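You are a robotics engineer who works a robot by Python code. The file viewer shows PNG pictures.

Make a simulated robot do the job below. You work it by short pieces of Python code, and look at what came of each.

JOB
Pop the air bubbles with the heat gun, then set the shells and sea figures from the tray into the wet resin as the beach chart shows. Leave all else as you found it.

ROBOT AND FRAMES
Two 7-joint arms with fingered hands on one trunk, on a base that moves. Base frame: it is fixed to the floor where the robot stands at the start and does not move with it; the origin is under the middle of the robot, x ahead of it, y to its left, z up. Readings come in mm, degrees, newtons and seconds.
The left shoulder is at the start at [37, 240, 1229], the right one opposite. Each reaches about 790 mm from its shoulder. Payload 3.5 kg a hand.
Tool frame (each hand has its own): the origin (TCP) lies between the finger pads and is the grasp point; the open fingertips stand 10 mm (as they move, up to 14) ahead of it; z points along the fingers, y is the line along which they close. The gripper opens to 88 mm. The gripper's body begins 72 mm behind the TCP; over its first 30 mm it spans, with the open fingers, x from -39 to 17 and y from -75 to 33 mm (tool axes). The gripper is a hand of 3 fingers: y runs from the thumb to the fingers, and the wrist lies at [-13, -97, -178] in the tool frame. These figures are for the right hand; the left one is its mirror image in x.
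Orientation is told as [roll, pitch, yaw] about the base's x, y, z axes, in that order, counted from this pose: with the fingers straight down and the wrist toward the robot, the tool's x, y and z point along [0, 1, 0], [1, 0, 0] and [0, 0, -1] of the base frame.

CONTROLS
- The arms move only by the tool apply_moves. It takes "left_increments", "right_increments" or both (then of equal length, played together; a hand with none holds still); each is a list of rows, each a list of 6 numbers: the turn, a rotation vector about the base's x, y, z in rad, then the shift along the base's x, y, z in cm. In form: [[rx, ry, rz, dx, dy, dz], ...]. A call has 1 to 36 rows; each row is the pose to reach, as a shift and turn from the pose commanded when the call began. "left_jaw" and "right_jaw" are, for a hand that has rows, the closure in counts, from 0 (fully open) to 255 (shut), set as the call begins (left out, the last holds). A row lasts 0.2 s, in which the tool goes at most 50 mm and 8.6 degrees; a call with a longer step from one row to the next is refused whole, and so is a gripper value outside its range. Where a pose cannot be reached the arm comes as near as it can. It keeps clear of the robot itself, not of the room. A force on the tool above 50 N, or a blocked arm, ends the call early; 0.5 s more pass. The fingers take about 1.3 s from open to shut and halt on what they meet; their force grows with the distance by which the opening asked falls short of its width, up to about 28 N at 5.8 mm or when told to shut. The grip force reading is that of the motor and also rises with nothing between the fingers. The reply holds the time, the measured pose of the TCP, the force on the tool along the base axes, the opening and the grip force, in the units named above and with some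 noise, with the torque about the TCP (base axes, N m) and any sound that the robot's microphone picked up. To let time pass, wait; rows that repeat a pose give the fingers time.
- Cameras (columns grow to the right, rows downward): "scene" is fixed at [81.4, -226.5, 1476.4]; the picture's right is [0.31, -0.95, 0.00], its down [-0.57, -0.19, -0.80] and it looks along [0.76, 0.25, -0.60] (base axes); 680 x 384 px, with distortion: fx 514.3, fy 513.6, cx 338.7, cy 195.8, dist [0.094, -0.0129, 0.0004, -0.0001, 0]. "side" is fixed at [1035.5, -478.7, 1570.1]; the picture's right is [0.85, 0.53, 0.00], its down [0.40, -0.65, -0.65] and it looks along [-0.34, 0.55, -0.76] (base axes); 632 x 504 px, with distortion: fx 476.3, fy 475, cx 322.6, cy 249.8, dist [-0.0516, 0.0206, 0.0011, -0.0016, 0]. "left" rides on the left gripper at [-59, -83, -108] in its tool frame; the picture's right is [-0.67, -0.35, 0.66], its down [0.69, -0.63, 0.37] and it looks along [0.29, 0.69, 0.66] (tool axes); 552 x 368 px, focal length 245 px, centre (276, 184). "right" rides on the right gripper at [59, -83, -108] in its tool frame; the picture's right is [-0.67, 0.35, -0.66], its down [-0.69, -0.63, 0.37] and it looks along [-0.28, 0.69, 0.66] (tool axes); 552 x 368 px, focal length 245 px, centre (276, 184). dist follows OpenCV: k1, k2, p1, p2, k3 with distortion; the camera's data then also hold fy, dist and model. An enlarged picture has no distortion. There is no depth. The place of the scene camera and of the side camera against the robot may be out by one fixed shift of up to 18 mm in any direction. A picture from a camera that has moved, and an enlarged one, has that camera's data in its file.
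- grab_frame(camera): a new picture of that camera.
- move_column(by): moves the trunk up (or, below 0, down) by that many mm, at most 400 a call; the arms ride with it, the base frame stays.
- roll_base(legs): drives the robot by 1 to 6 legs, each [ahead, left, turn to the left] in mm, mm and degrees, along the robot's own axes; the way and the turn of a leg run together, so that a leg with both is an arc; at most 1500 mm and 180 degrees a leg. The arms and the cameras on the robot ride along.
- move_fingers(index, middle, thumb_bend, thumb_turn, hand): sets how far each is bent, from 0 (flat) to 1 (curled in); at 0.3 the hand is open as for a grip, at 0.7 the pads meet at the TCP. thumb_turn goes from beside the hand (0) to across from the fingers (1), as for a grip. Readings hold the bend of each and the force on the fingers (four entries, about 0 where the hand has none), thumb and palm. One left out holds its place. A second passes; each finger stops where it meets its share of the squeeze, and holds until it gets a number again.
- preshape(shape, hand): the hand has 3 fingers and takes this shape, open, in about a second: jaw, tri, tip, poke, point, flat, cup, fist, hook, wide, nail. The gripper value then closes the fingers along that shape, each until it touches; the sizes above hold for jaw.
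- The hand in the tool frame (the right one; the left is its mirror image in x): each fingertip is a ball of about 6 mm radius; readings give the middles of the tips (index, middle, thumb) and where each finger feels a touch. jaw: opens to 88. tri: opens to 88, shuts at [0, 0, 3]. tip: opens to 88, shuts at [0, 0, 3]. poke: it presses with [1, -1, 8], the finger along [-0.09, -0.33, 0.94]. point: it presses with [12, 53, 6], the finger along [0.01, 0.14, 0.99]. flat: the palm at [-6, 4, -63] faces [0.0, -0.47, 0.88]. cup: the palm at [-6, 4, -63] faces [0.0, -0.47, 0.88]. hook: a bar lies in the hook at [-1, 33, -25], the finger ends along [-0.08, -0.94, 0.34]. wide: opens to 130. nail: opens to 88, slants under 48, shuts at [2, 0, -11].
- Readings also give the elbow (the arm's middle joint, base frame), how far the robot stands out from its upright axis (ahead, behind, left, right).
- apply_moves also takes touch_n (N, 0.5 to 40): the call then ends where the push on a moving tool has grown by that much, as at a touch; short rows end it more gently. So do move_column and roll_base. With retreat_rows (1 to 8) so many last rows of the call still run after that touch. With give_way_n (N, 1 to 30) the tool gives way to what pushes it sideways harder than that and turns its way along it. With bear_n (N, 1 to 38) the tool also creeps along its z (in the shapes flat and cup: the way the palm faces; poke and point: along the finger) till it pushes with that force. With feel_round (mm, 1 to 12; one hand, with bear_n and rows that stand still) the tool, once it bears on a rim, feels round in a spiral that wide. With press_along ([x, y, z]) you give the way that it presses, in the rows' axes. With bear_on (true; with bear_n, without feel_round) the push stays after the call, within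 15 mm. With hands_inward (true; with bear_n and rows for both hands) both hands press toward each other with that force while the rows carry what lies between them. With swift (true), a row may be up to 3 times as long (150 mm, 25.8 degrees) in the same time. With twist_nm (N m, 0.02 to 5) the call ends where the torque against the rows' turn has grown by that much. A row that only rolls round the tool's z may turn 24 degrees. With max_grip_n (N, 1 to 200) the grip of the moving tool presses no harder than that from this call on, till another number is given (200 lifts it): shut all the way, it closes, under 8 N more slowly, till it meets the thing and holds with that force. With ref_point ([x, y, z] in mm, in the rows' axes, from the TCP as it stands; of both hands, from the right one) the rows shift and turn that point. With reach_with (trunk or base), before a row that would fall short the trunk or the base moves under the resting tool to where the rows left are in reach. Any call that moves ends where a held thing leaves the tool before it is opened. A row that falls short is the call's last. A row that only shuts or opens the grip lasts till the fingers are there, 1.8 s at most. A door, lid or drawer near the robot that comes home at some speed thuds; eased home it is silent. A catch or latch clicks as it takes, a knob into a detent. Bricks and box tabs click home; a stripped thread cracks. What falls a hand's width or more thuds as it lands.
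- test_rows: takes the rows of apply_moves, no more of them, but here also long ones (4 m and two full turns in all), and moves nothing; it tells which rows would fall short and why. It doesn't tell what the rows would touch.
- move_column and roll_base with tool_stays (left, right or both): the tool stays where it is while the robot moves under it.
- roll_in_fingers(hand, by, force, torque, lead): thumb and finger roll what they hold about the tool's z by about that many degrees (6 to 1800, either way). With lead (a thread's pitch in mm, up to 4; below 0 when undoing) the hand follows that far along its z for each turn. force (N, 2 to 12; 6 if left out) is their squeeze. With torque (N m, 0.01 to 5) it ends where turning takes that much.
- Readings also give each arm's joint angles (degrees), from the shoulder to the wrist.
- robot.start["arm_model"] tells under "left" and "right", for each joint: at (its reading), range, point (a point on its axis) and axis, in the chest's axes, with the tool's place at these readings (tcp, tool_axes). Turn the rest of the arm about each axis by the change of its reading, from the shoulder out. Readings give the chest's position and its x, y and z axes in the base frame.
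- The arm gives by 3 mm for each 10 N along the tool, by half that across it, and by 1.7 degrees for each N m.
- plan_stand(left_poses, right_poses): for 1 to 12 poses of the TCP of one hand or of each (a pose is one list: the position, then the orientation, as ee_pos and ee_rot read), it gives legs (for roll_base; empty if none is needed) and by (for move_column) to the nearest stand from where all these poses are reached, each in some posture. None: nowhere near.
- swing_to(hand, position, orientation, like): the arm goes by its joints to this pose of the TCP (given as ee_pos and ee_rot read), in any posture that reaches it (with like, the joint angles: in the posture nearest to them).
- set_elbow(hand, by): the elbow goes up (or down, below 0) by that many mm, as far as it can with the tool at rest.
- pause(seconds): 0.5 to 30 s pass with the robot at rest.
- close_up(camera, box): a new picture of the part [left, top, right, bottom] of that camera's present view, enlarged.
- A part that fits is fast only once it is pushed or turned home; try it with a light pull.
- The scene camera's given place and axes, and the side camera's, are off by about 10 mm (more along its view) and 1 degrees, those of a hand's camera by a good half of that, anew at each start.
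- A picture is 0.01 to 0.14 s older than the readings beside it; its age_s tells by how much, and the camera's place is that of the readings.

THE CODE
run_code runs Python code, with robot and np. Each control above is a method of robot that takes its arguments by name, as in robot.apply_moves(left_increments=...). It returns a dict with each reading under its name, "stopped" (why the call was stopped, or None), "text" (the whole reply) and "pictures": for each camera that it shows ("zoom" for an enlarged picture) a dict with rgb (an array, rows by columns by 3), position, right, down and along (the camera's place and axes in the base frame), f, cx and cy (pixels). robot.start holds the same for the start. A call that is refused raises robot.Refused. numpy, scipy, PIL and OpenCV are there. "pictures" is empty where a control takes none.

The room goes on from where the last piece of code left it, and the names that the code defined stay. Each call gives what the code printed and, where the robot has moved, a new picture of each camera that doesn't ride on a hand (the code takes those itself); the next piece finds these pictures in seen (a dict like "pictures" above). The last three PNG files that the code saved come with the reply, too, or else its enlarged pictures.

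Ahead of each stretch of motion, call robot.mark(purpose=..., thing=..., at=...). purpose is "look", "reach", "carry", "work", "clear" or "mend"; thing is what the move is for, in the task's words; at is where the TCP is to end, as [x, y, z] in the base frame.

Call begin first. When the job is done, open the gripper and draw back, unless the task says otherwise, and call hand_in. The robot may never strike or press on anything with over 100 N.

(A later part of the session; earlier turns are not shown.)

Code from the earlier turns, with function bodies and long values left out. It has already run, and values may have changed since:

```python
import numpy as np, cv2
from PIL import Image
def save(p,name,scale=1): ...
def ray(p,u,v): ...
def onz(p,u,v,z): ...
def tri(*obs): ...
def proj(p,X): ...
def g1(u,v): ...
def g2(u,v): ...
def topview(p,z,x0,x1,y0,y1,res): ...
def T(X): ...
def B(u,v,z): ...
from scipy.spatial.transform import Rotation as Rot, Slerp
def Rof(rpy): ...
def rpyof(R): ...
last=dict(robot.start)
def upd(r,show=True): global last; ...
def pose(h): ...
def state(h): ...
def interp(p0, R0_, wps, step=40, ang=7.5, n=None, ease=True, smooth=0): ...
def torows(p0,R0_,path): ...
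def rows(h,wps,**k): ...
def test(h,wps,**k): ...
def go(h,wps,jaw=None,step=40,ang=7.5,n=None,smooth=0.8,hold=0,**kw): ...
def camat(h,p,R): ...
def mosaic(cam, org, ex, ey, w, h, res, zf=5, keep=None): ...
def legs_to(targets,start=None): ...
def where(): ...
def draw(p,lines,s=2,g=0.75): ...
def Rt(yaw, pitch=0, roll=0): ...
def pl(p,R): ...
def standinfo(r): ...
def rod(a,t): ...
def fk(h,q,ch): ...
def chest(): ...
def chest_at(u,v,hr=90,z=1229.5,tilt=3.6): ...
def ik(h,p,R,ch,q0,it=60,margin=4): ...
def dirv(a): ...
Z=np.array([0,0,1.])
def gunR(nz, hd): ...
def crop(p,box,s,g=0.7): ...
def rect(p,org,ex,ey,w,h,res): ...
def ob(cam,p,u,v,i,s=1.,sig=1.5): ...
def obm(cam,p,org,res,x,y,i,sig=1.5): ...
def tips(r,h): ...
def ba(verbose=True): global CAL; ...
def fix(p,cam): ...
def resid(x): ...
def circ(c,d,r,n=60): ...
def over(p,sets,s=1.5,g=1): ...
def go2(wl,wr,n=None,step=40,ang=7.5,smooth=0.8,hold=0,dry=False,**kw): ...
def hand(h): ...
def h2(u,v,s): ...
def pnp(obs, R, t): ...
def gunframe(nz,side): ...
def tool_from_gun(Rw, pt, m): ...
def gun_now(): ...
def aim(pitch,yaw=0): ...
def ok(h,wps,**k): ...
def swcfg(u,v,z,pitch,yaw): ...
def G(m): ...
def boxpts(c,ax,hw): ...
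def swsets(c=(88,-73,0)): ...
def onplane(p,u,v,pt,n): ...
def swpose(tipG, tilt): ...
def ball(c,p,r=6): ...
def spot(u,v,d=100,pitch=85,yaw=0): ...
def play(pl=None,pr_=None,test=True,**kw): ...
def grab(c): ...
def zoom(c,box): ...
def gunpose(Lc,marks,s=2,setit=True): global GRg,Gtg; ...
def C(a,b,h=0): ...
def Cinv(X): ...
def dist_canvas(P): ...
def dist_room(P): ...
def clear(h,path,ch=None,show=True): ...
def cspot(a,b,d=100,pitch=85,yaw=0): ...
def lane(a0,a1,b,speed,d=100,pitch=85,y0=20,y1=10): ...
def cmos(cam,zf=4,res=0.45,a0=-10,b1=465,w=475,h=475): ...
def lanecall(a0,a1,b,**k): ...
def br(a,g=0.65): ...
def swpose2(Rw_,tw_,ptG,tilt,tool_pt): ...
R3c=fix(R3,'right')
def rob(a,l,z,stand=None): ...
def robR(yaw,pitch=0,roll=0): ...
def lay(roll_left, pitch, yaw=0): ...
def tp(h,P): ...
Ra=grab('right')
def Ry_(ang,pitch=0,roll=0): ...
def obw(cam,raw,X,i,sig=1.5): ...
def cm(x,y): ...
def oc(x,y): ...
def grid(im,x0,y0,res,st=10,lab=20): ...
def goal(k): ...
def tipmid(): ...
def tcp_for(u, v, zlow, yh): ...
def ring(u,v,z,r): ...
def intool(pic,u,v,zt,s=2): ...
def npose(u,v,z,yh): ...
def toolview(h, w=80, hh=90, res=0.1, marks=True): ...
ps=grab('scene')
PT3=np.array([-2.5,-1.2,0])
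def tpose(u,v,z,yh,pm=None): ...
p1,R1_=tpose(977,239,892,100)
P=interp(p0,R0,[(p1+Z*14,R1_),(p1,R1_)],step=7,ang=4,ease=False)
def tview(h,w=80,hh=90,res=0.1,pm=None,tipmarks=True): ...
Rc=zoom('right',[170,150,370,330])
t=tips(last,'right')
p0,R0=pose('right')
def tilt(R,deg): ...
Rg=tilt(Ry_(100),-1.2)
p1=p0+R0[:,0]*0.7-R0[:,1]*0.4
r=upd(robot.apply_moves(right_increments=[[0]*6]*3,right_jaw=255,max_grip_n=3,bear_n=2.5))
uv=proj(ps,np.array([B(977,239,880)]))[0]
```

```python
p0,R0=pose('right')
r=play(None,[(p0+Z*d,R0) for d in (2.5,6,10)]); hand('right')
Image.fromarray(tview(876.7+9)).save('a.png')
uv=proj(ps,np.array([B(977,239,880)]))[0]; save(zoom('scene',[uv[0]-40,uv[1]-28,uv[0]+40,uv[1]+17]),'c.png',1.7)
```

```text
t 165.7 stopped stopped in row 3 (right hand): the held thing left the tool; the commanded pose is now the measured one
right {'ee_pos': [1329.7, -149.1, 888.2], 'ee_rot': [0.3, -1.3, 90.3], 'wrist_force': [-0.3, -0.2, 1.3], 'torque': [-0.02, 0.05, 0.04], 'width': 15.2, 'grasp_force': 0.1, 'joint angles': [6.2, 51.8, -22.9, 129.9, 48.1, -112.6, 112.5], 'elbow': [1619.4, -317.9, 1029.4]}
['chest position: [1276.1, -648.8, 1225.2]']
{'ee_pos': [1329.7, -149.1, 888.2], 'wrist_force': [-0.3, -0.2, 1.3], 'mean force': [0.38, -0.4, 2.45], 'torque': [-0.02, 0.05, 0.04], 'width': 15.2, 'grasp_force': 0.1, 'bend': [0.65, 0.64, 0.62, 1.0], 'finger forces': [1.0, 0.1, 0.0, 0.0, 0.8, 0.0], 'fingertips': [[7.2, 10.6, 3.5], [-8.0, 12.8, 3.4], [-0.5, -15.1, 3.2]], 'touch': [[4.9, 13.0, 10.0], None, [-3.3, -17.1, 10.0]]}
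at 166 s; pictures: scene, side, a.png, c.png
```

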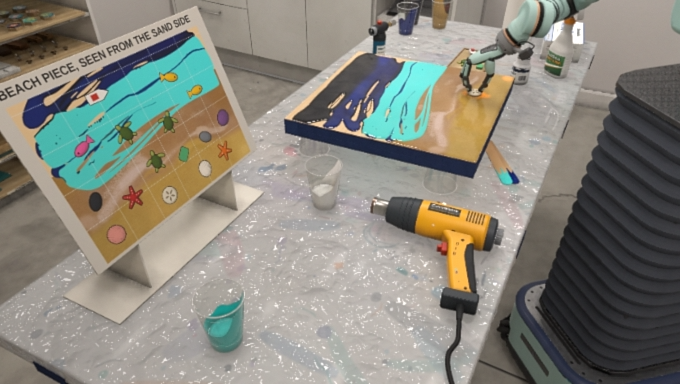

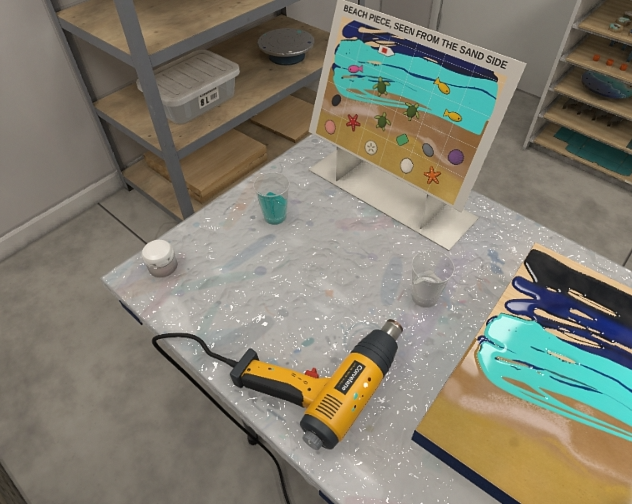

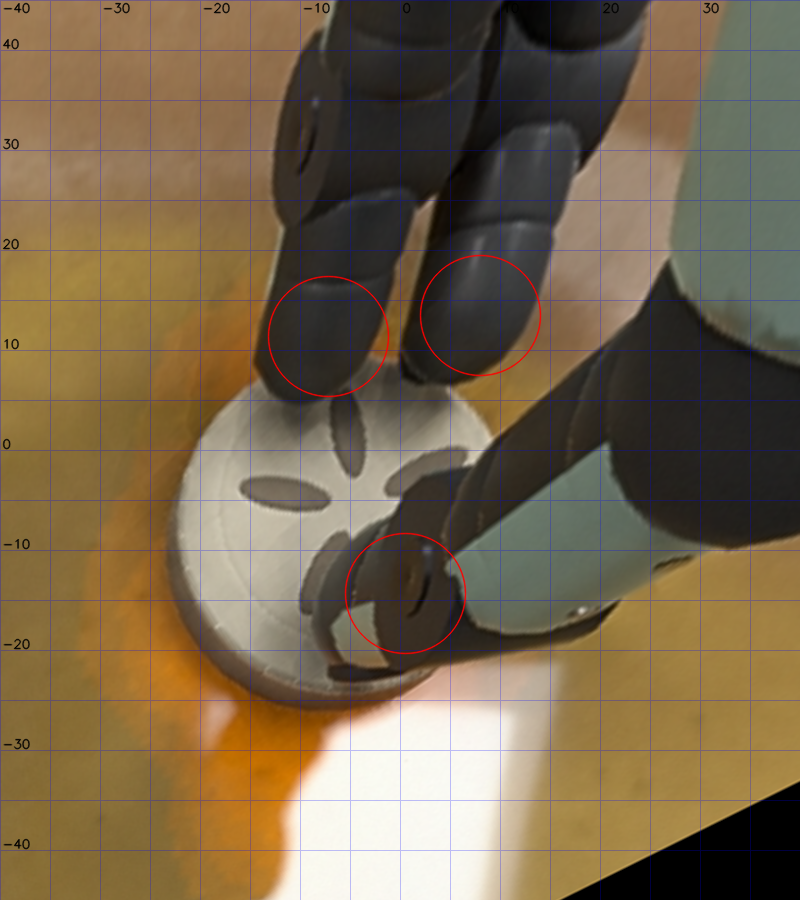

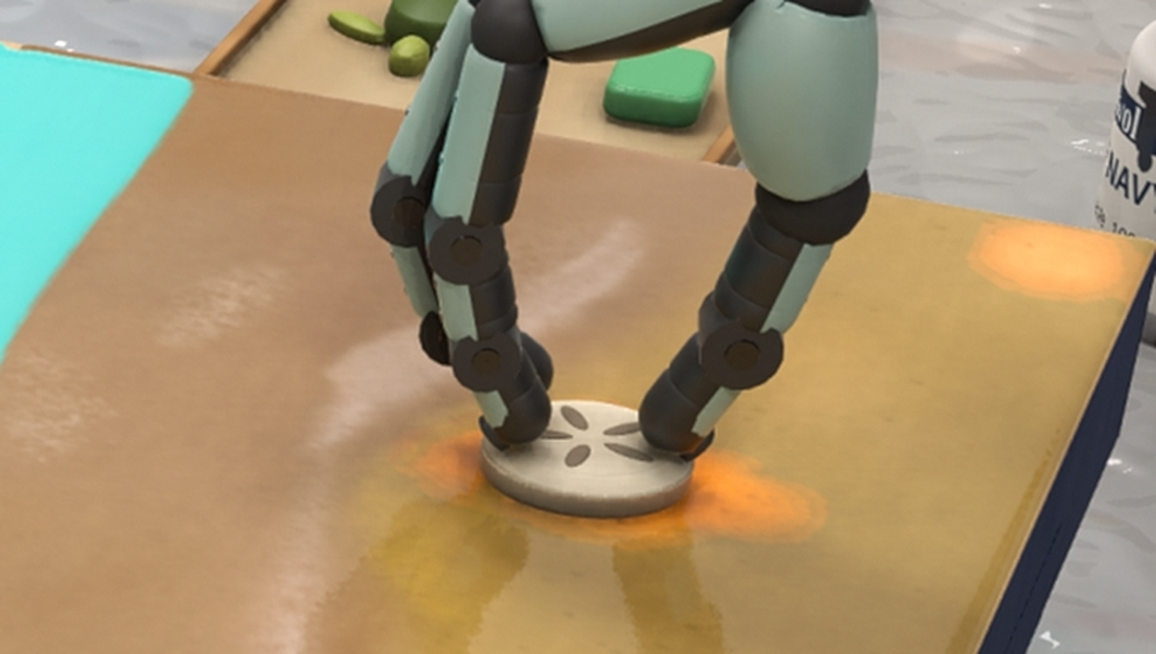

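```python
p0,R0=pose('right')
robot.mark(purpose='mend',thing='sand dollar',at=[round(float(x)) for x in B(977,238,872)])
r=play(None,[(p0+Z*6,R0),(p0+Z*12,Ry_(100))],right_jaw=190)
r=upd(robot.preshape(shape='nail',hand='right')); hand('right')
p0,R0=pose('right'); p1,R1_=npose(976.3,238.0,877,100)
P=[(p1+Z*d,R1_) for d in (22,19,15,10,5,0)]
r=play(None,P,right_jaw=128); hand('right')
PN=np.array([-0.5,-1.2,0])
Image.fromarray(tview(875.6,pm=PN)).save('a.png')
def sview(u,v,z=880,name='c.png',w=40,s=1.7):
    uv=proj(ps,np.array([B(u,v,z)]))[0]; zz=zoom('scene',[uv[0]-w,uv[1]-w*0.7,uv[0]+w,uv[1]+w*0.425]); save(zz,name,s); return zz
zs1=sview(977,239)
```

```text
t 167.1 stopped None
right {'ee_pos': [1330.8, -147.7, 898.9], 'ee_rot': [0.0, -0.1, 90.2], 'wrist_force': [-0.5, 0.5, 0.6], 'torque': [0.03, -0.04, 0.0], 'width': 21.8, 'grasp_force': 0.0, 'joint angles': [7.1, 51.9, -21.0, 130.6, 52.8, -116.0, 112.9], 'elbow': [1617.6, -314.2, 1035.8]}
['chest position: [1276.1, -648.8, 1225.2]']
t 168.0 stopped None
{'ee_pos': [1330.8, -147.7, 898.9], 'wrist_force': [0.2, -0.2, -0.9], 'mean force': [0.38, -0.4, 2.45], 'torque': [0.02, 0.0, 0.05], 'width': 85.8, 'grasp_force': 0.0, 'bend': [0.31, 0.91, 0.33, 0.98], 'finger forces': [0.1, 0.0, 0.0, 0.0, 0.1, 0.0], 'fingertips': [[1.0, 47.9, 2.9], [-6.6, -2.2, -36.8], [-0.2, -49.7, 1.8]], 'touch': [[4.9, 13.0, 10.0], None, [-3.3, -17.1, 10.0]]}
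t 169.7 stopped None
right {'ee_pos': [1330.8, -149.6, 877.6], 'ee_rot': [0.0, 0.0, 90.2], 'wrist_force': [0.4, 0.2, -0.5], 'torque': [0.02, -0.04, 0.03], 'width': 44.3, 'grasp_force': 0.1, 'joint angles': [5.9, 51.2, -23.3, 128.3, 47.7, -111.3, 111.3], 'elbow': [1617.0, -320.6, 1027.7]}
['chest position: [1276.1, -648.8, 1225.2]']
{'ee_pos': [1330.8, -149.6, 877.6], 'wrist_force': [0.4, 0.2, -0.5], 'mean force': [0.38, -0.4, 2.45], 'torque': [0.02, -0.04, 0.03], 'width': 44.3, 'grasp_force': 0.1, 'bend': [0.57, 0.93, 0.38, 1.0], 'finger forces': [0.0, 0.0, 0.0, 0.0, 0.2, 0.0], 'fingertips': [[-0.3, 27.3, -11.0], [-8.6, -3.7, -38.4], [0.3, -29.3, -10.6]], 'touch': [[4.9, 13.0, 10.0], None, [-3.3, -17.1, 10.0]]}
at 170 s; pictures: scene, side, a.png, c.png
```

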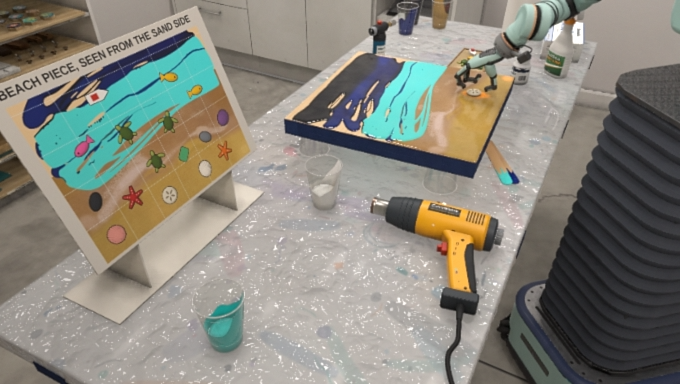

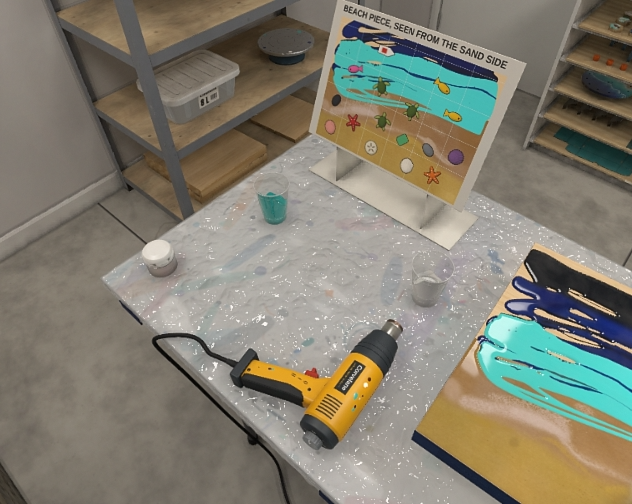

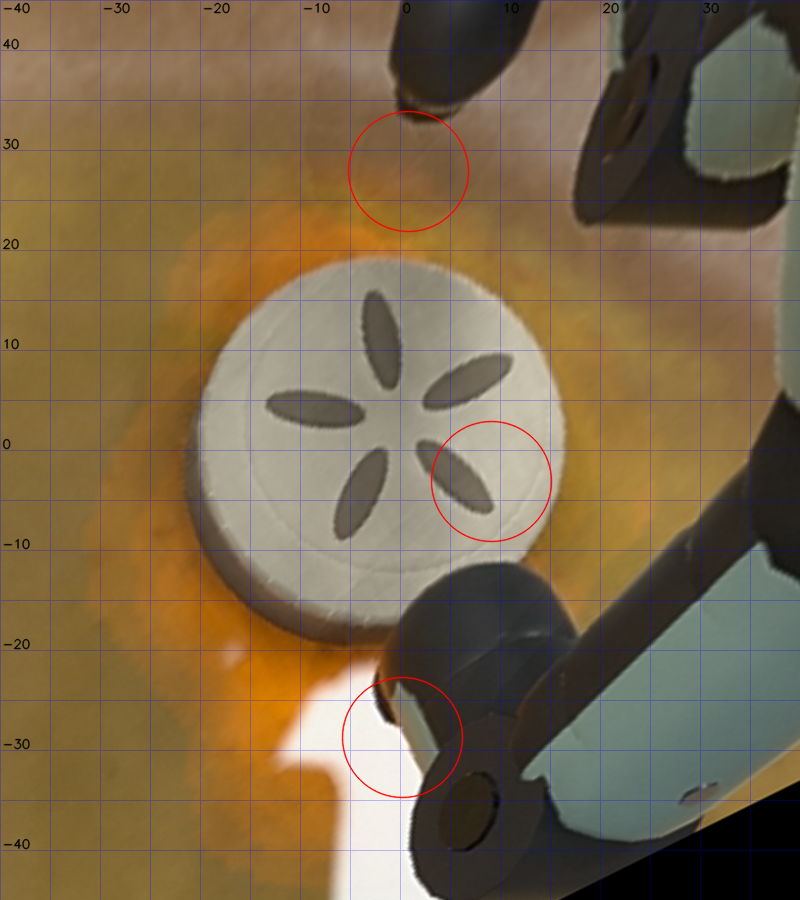

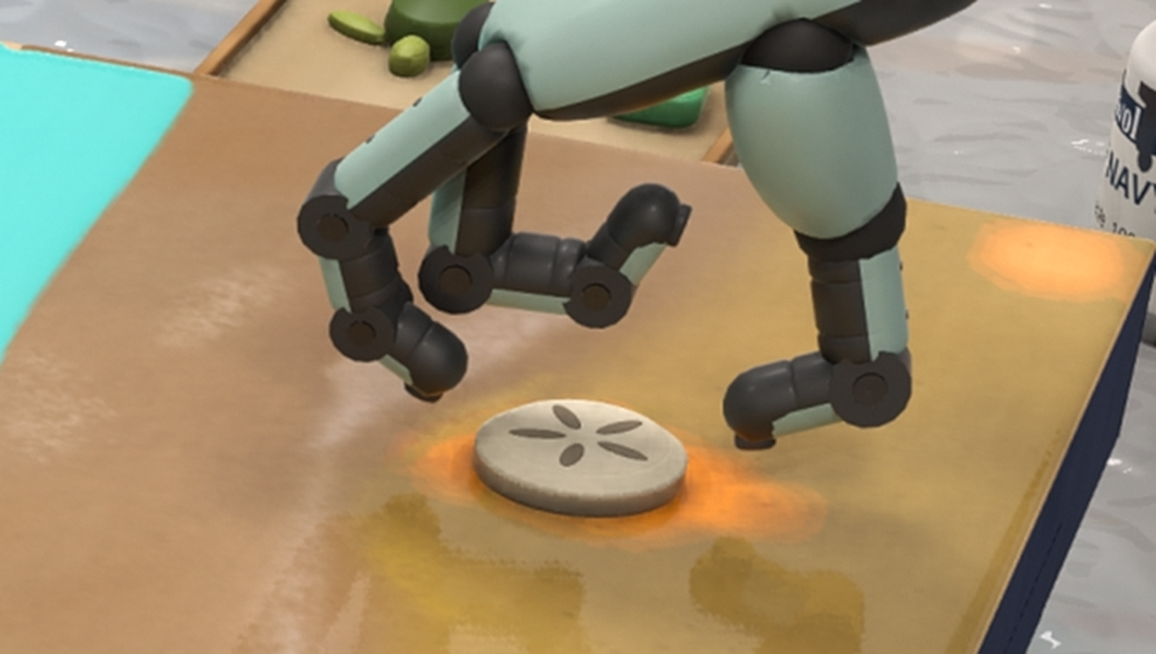

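```python
def inc(d,rv=(0,0,0)): return [float(x) for x in rv]+[float(x)/10 for x in d]
p0,R0=pose('right'); d=R0[:,0]*1.0+R0[:,1]*2.0
r=upd(robot.apply_moves(right_increments=[inc(d-Z*4),inc(d-Z*7.5),inc(d-Z*9.5)],right_jaw=138)); hand('right')
r=upd(robot.apply_moves(right_increments=[[0]*6]*4,bear_n=3)); hand('right')
Image.fromarray(tview(874.6,pm=PN)).save('a.png'); zs2=sview(977,239,w=28)
```

```text
t 170.6 stopped None
{'ee_pos': [1328.9, -148.7, 868.3], 'wrist_force': [-0.8, 0.1, 0.2], 'mean force': [0.38, -0.4, 2.45], 'torque': [0.03, 0.01, -0.01], 'width': 41.5, 'grasp_force': 0.0, 'bend': [0.59, 0.93, 0.38, 1.0], 'finger forces': [0.1, 0.1, 0.0, 0.0, 0.0, 0.1], 'fingertips': [[-0.3, 26.7, -10.9], [-8.6, -3.7, -38.4], [0.1, -26.9, -11.3]], 'touch': [[4.9, 13.0, 10.0], None, [-3.3, -17.1, 10.0]]}
t 171.8 stopped None
{'ee_pos': [1329.2, -147.7, 864.7], 'wrist_force': [0.6, 0.2, 1.0], 'mean force': [0.18, -0.08, 0.62], 'torque': [0.01, 0.0, -0.02], 'width': 41.5, 'grasp_force': 0.0, 'bend': [0.59, 0.93, 0.38, 1.0], 'finger forces': [1.2, 0.0, 0.0, 0.0, 0.5, 0.0], 'fingertips': [[-0.3, 26.3, -10.9], [-8.4, -2.9, -39.5], [0.1, -26.9, -11.3]], 'touch': [[3.5, 24.0, -4.7], None, [-3.4, -22.1, -3.8]]}
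at 172 s; pictures: scene, side, a.png, c.png
```

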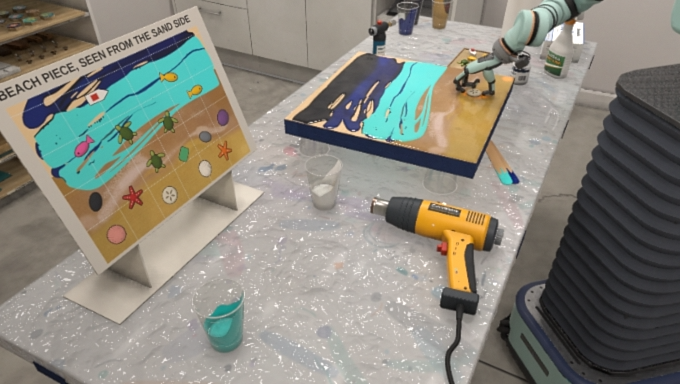

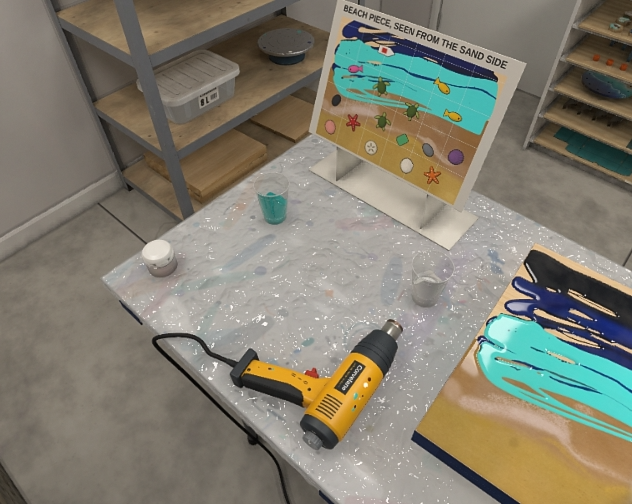

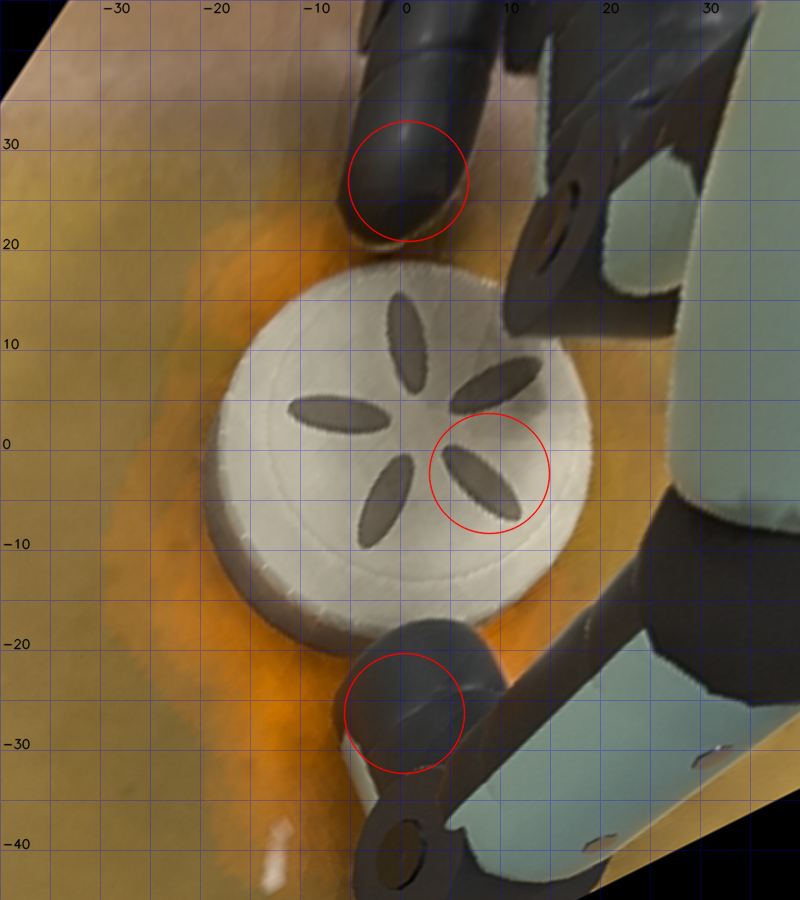

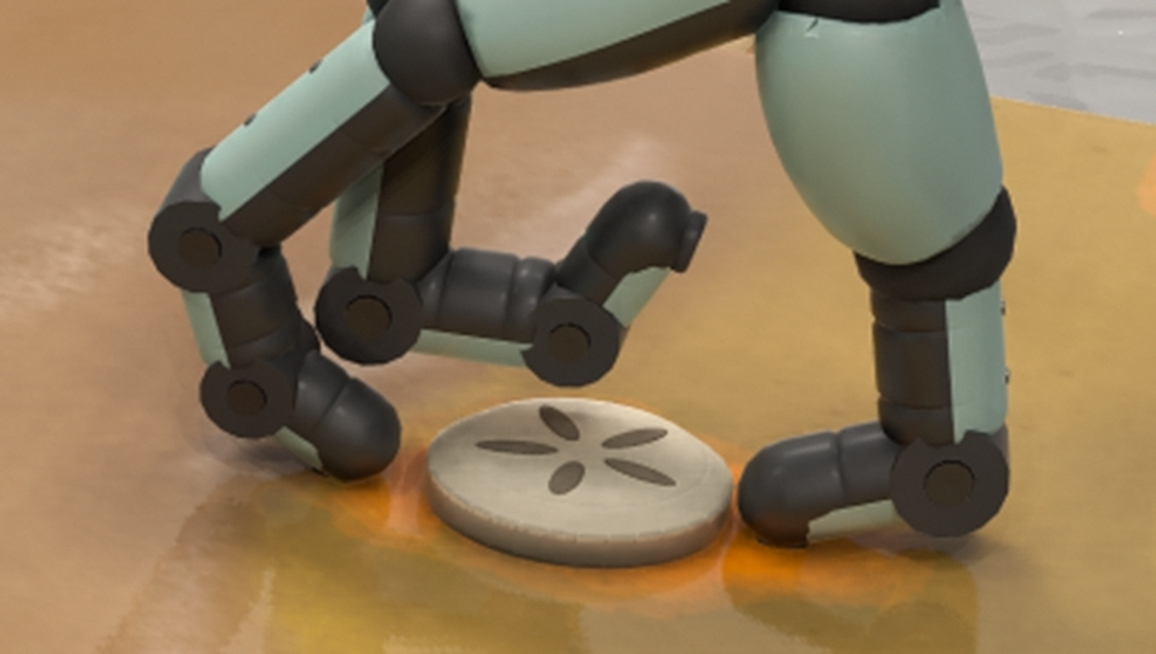

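```python
r=upd(robot.apply_moves(right_increments=[[0]*6]*3,right_jaw=255,max_grip_n=5,bear_n=4)); hand('right')
Image.fromarray(tview(874.6,pm=PN)).save('a.png'); zs3=sview(977,239,w=28)
```

```text
t 173.7 stopped None
{'ee_pos': [1329.2, -147.3, 863.3], 'wrist_force': [-0.5, 0.2, 3.3], 'mean force': [-0.18, -0.28, 3.08], 'torque': [0.02, 0.01, -0.01], 'width': 31.8, 'grasp_force': 4.9, 'bend': [0.67, 0.99, 0.45, 1.0], 'finger forces': [7.6, 0.1, 0.1, 0.1, 6.4, 0.0], 'fingertips': [[0.8, 20.6, -10.4], [-8.2, -1.8, -48.0], [1.4, -23.4, -11.6]], 'touch': [[1.8, 18.0, -10.1], None, [0.9, -19.5, -10.6]]}
at 174 s; pictures: scene, side, a.png, c.png
```

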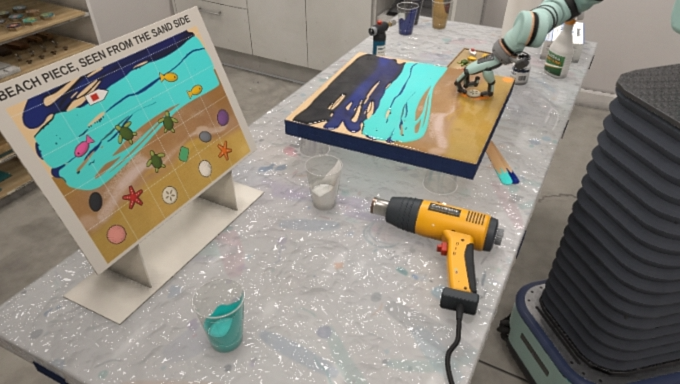

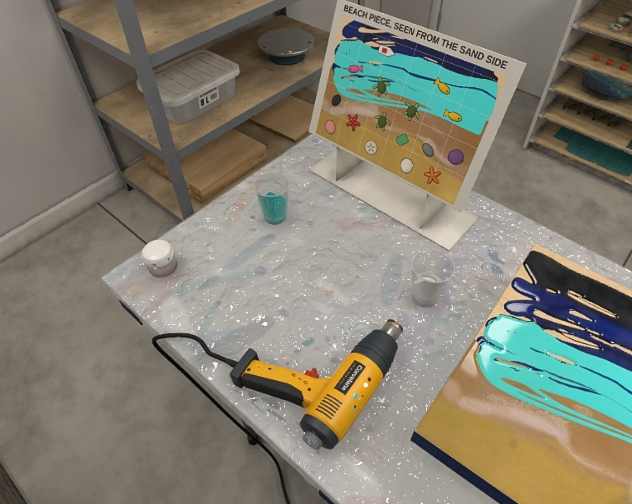

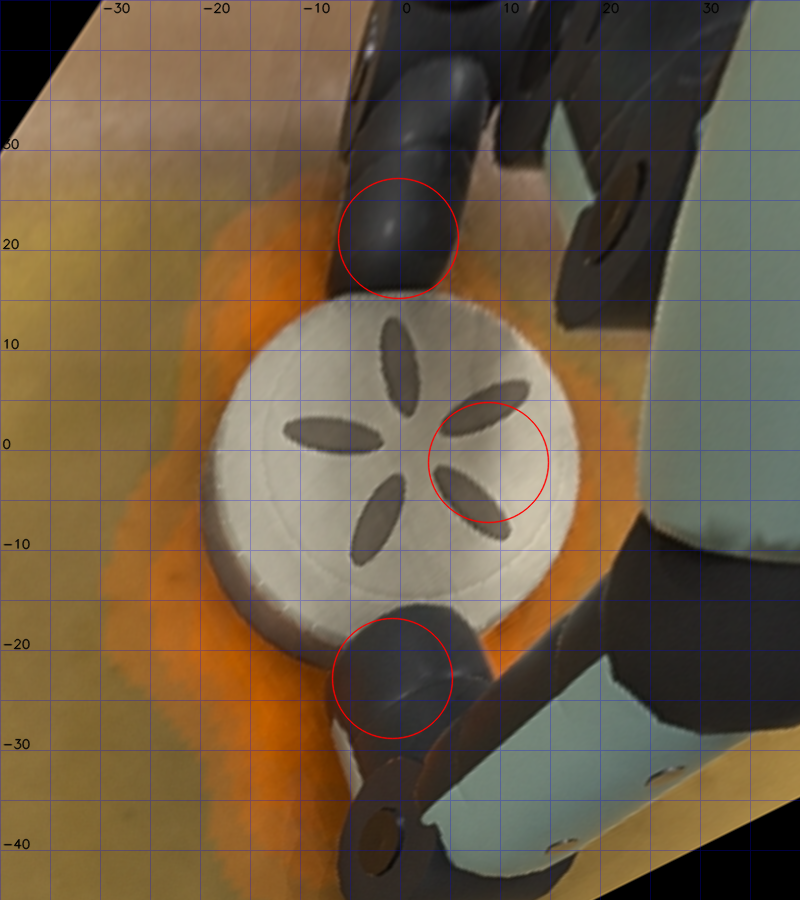

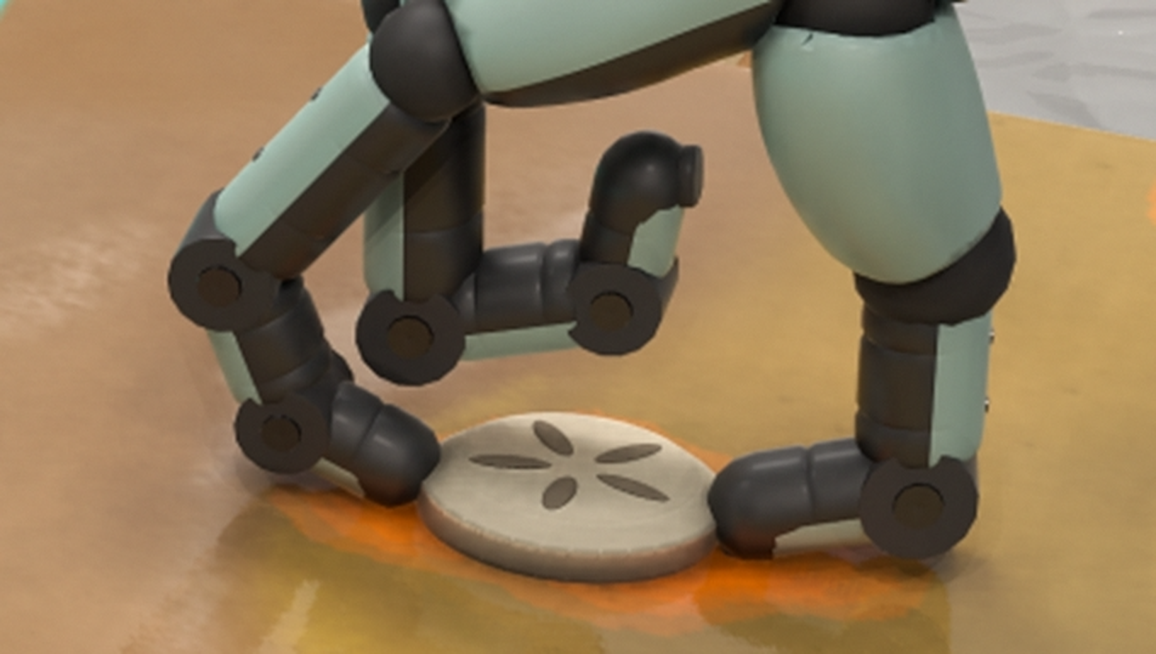

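```python
p0,R0=pose('right'); w0=last['right_width']
g=goal('dollar'); pg,Rg=npose(g[0],g[1],871.5,103)
Pc=lambda p,R: interp(p,R,[(np.r_[p[:2]*0.8+pg[:2]*0.2,879],R),(np.r_[p[:2]*0.1+pg[:2]*0.9,878],Rg),(pg+Z*2,Rg)],step=40,smooth=0.3)+[(pg,Rg)]
print(tp('right',[(p0+Z*13,R0)]+Pc(p0+Z*13,R0)),len(Pc(p0+Z*13,R0)))
r=upd(robot.apply_moves(right_increments=[inc(Z*d) for d in (3,6,10,14)]))
held=r['stopped'] is None and last['right_width']>w0-1.8 and last['right_grasp_force']>2
hand('right')
if held:
    robot.mark(purpose='carry',thing='sand dollar',at=[round(float(x)) for x in pg])
    r=play(None,Pc(*pose('right')),test=False); hand('right')
u_,v_,_=T(pose('right')[0])
Image.fromarray(tview(pose('right')[0][2]+11,pm=PN)).save('a.png'); zs3=sview(u_,v_,w=40)
```

```text
every row is in reach 6
t 174.9 stopped None
{'ee_pos': [1330.4, -147.0, 874.9], 'wrist_force': [-0.1, -0.1, 0.6], 'mean force': [-0.18, -0.28, 3.08], 'torque': [-0.03, 0.01, 0.02], 'width': 31.4, 'grasp_force': 5.1, 'bend': [0.66, 0.99, 0.45, 1.0], 'finger forces': [5.0, 0.0, 0.0, 0.0, 4.9, 0.1], 'fingertips': [[0.8, 20.6, -10.4], [-8.2, -1.8, -48.0], [0.6, -23.4, -11.1]], 'touch': [[1.4, 17.9, -9.8], None, [0.7, -18.7, -9.0]]}
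t 176.4 stopped None
right {'ee_pos': [1200.9, -176.7, 871.6], 'ee_rot': [0.1, 0.1, 93.3], 'wrist_force': [-0.1, -0.3, 0.3], 'torque': [-0.03, 0.05, 0.01], 'width': 31.3, 'grasp_force': 5.3, 'joint angles': [21.5, 30.7, -34.9, 117.9, 45.2, -126.8, 117.4], 'elbow': [1493.8, -311.6, 975.7]}
['chest position: [1275.6, -648.7, 1224.9]']
{'ee_pos': [1200.9, -176.7, 871.6], 'wrist_force': [-0.1, -0.3, 0.3], 'mean force': [-0.18, -0.28, 3.08], 'torque': [-0.03, 0.05, 0.01], 'width': 31.3, 'grasp_force': 5.3, 'bend': [0.66, 0.99, 0.45, 1.0], 'finger forces': [4.8, 0.0, 0.0, 0.0, 4.6, 0.1], 'fingertips': [[0.8, 20.6, -10.4], [-8.2, -1.8, -48.0], [0.6, -23.4, -11.1]], 'touch': [[-0.7, 18.2, -5.5], None, [-1.6, -19.3, -6.2]]}
at 176 s; pictures: scene, side, a.png, c.png
```

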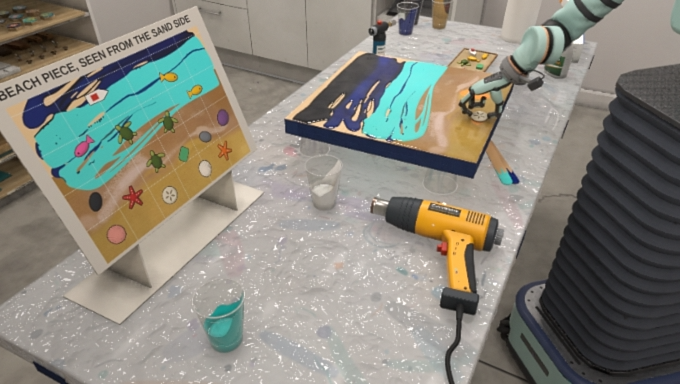

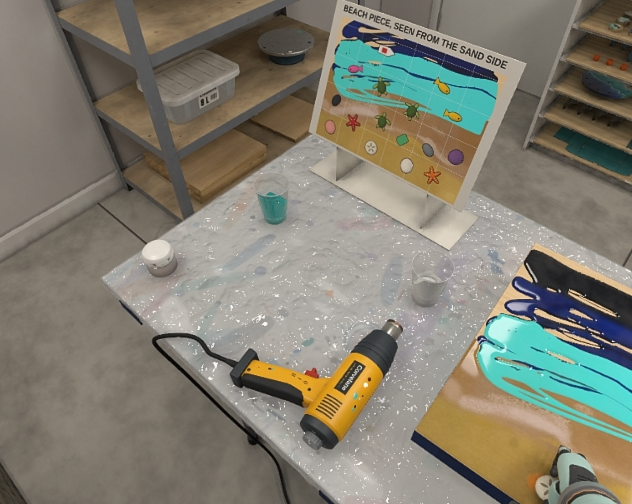

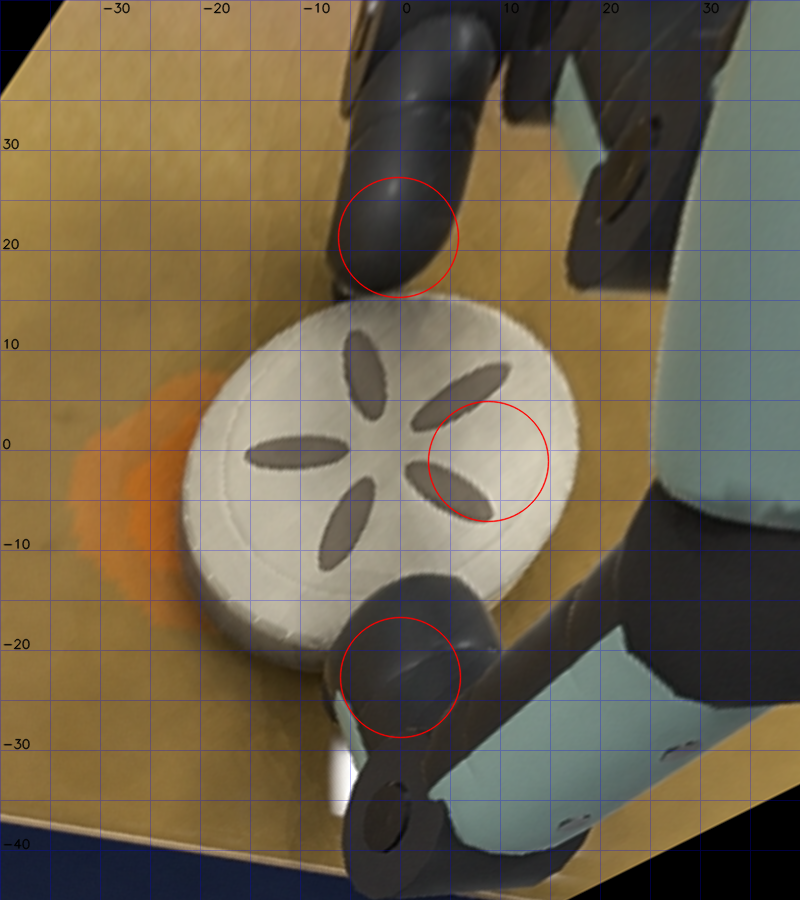

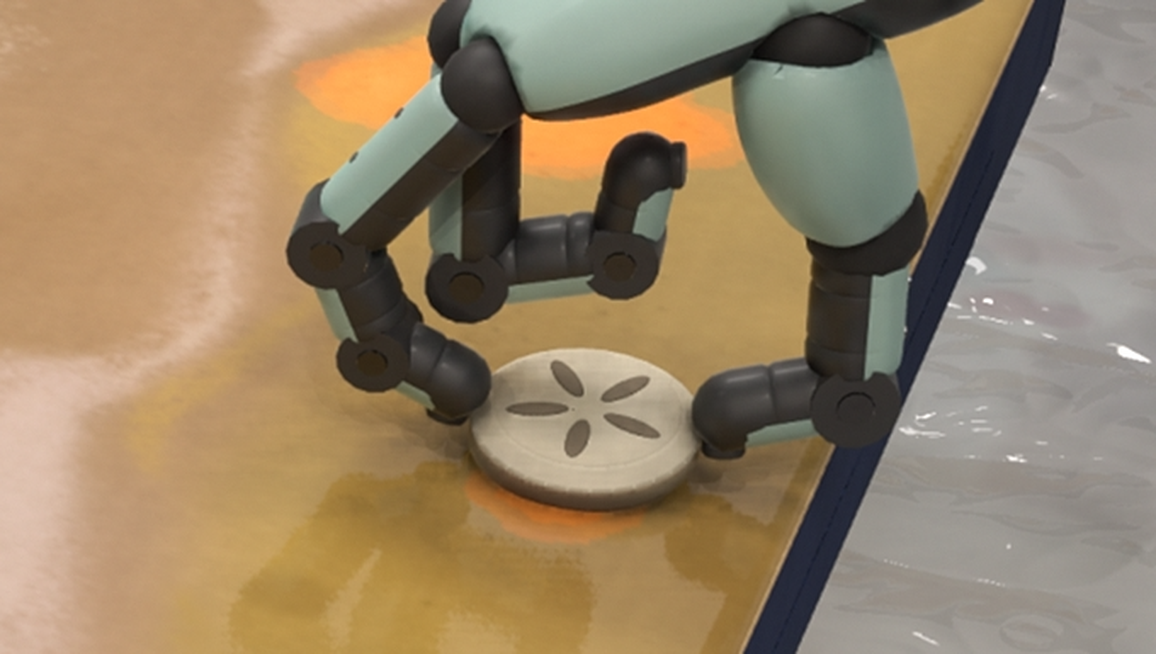

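```python
p0,R0=pose('right')
robot.mark(purpose='clear',thing='sand dollar',at=[round(float(x)) for x in p0+Z*25])
r=upd(robot.apply_moves(right_increments=[[0]*6],right_jaw=135)); hand('right')
r=upd(robot.apply_moves(right_increments=[inc(Z*8),inc(Z*22),inc(Z*36)])); hand('right')
Image.fromarray(tview(875.6,pm=PN)).save('a.png'); zs3=sview(900,200,w=60)
Image.fromarray(cmos('scene')).save('b.png')
```

```text
t 177.4 stopped None
{'ee_pos': [1201.0, -176.7, 871.5], 'wrist_force': [0.0, -0.3, 0.0], 'mean force': [-0.13, -0.07, 0.42], 'torque': [0.0, -0.04, 0.0], 'width': 41.0, 'grasp_force': 0.0, 'bend': [0.59, 0.94, 0.38, 1.0], 'finger forces': [0.0, 0.0, 0.0, 0.0, 0.0, 0.0], 'fingertips': [[0.1, 25.9, -9.7], [-7.6, -2.8, -41.0], [0.0, -27.6, -11.0]], 'touch': [[-0.7, 18.2, -5.5], None, [-1.6, -19.3, -6.2]]}
t 178.4 stopped None
{'ee_pos': [1200.2, -176.3, 908.7], 'wrist_force': [-0.5, 0.3, 0.4], 'mean force': [-0.13, -0.07, 0.42], 'torque': [0.03, -0.05, -0.01], 'width': 41.4, 'grasp_force': 0.0, 'bend': [0.59, 0.93, 0.38, 1.0], 'finger forces': [0.0, 0.1, 0.0, 0.1, 0.1, 0.1], 'fingertips': [[-0.3, 27.3, -10.5], [-7.7, -3.3, -39.7], [0.0, -27.6, -11.0]], 'touch': [[-0.7, 18.2, -5.5], None, [-1.6, -19.3, -6.2]]}
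at 178 s; pictures: scene, side, a.png, c.png, b.png
```

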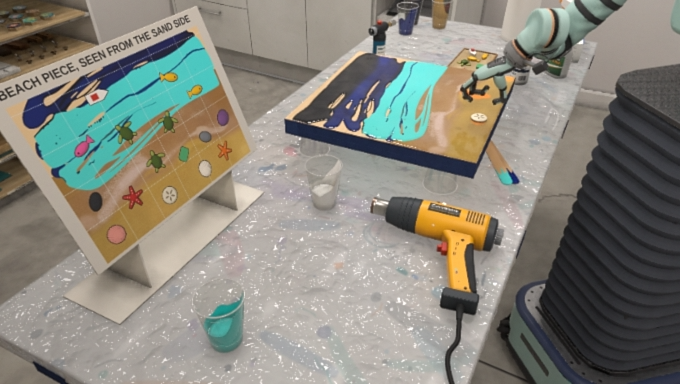

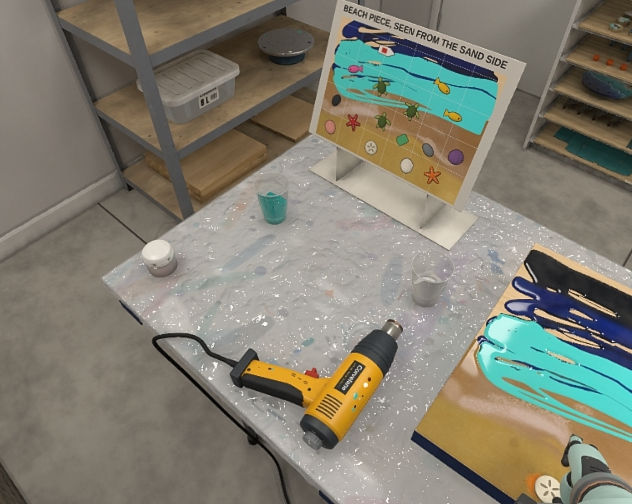

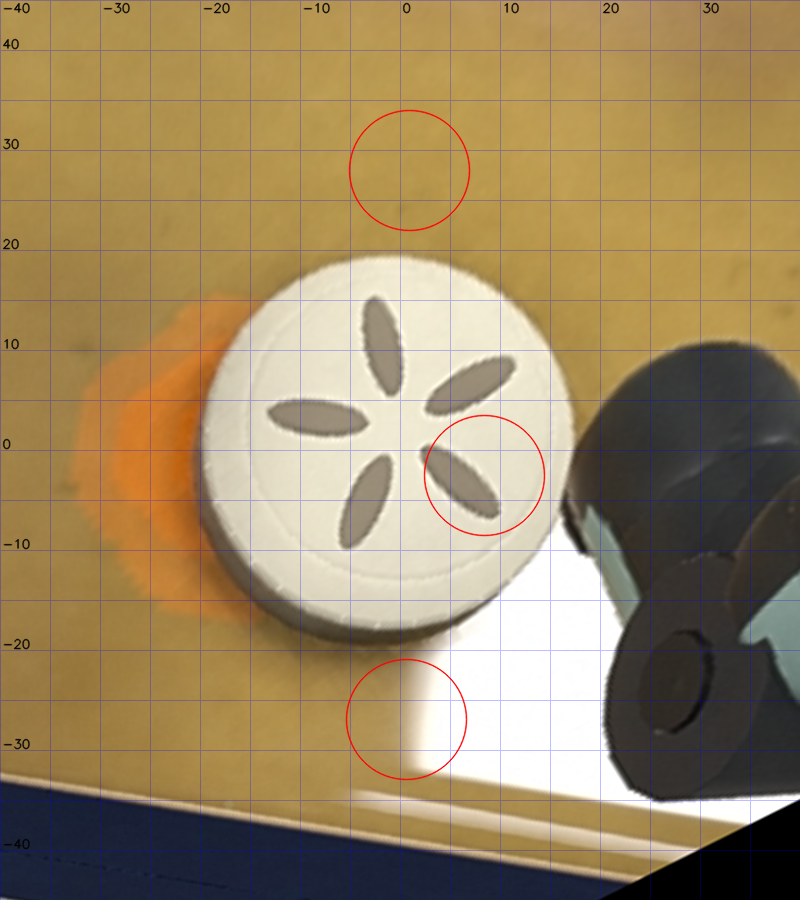

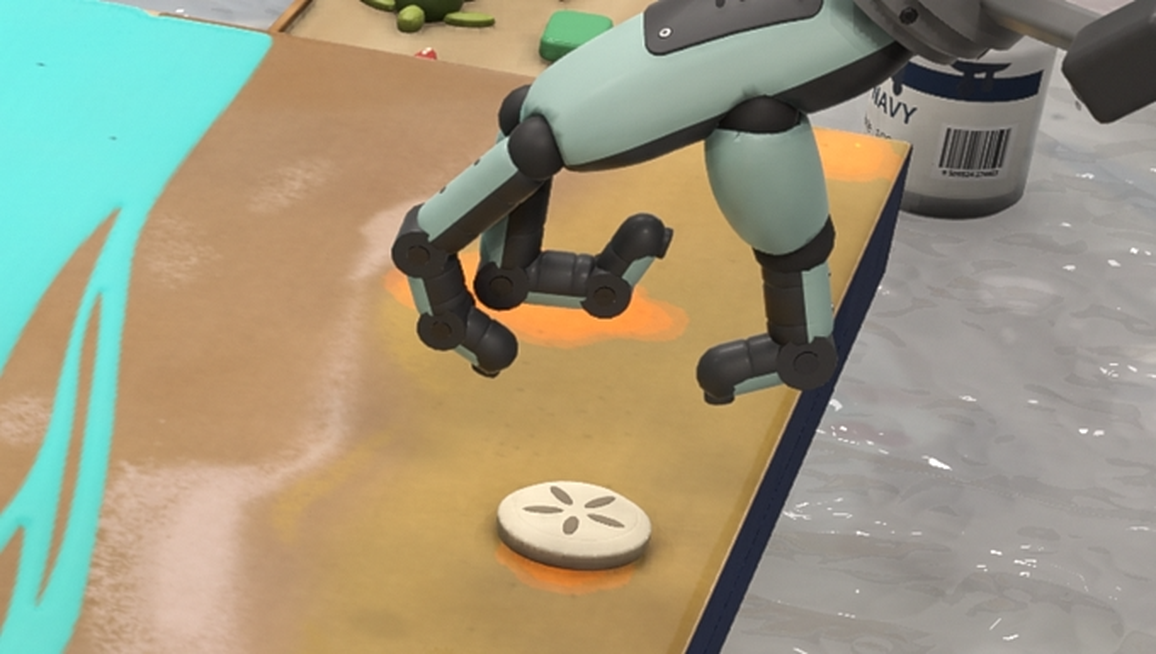

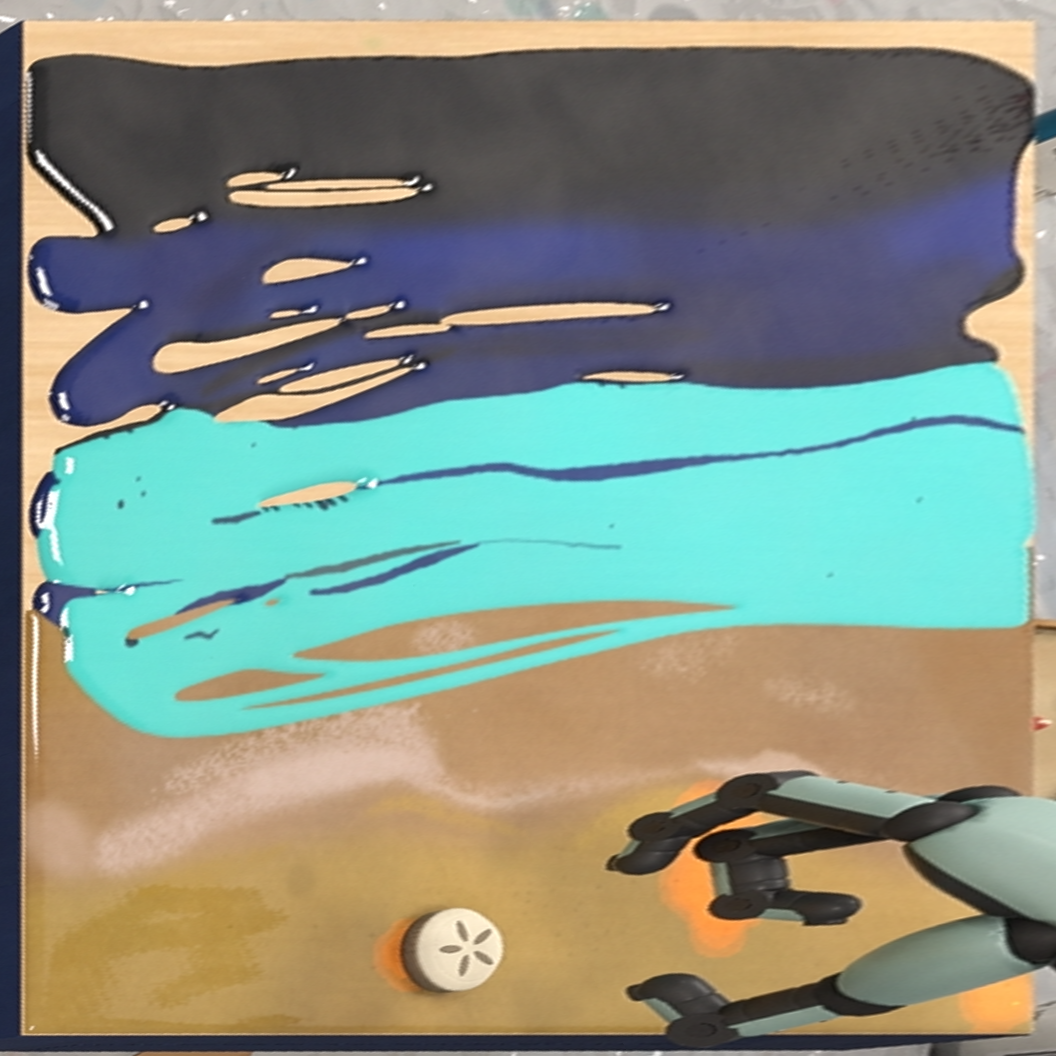

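```python
uv=proj(ps,np.array([B(1420,365,770)]))[0]
zt1=zoom('scene',[uv[0]-28,uv[1]-17,uv[0]+28,uv[1]+14]); save(zt1,'a.png',2)
for nm in ['R3','Ra','Rb','Rc','Rd','R3c']:
    try: print(nm, np.round(T(globals()[nm]['position'])), globals()[nm]['f'])
    except Exception as e: print(nm,e)
save(Ra,'b.png',2); save(R3c,'c.png',2)
```

```text
R3 [1223.  169. 1160.] 245.0
Ra [ 871.  177. 1137.] 245.0
Rb [1201.  253.  983.] 245.0
Rc [932. 149. 993.] 500.8
Rd [1162.  357.  891.] 1126.9
R3c [1224.  170. 1155.] 245.0
at 178 s; pictures: a.png, b.png, c.png
```

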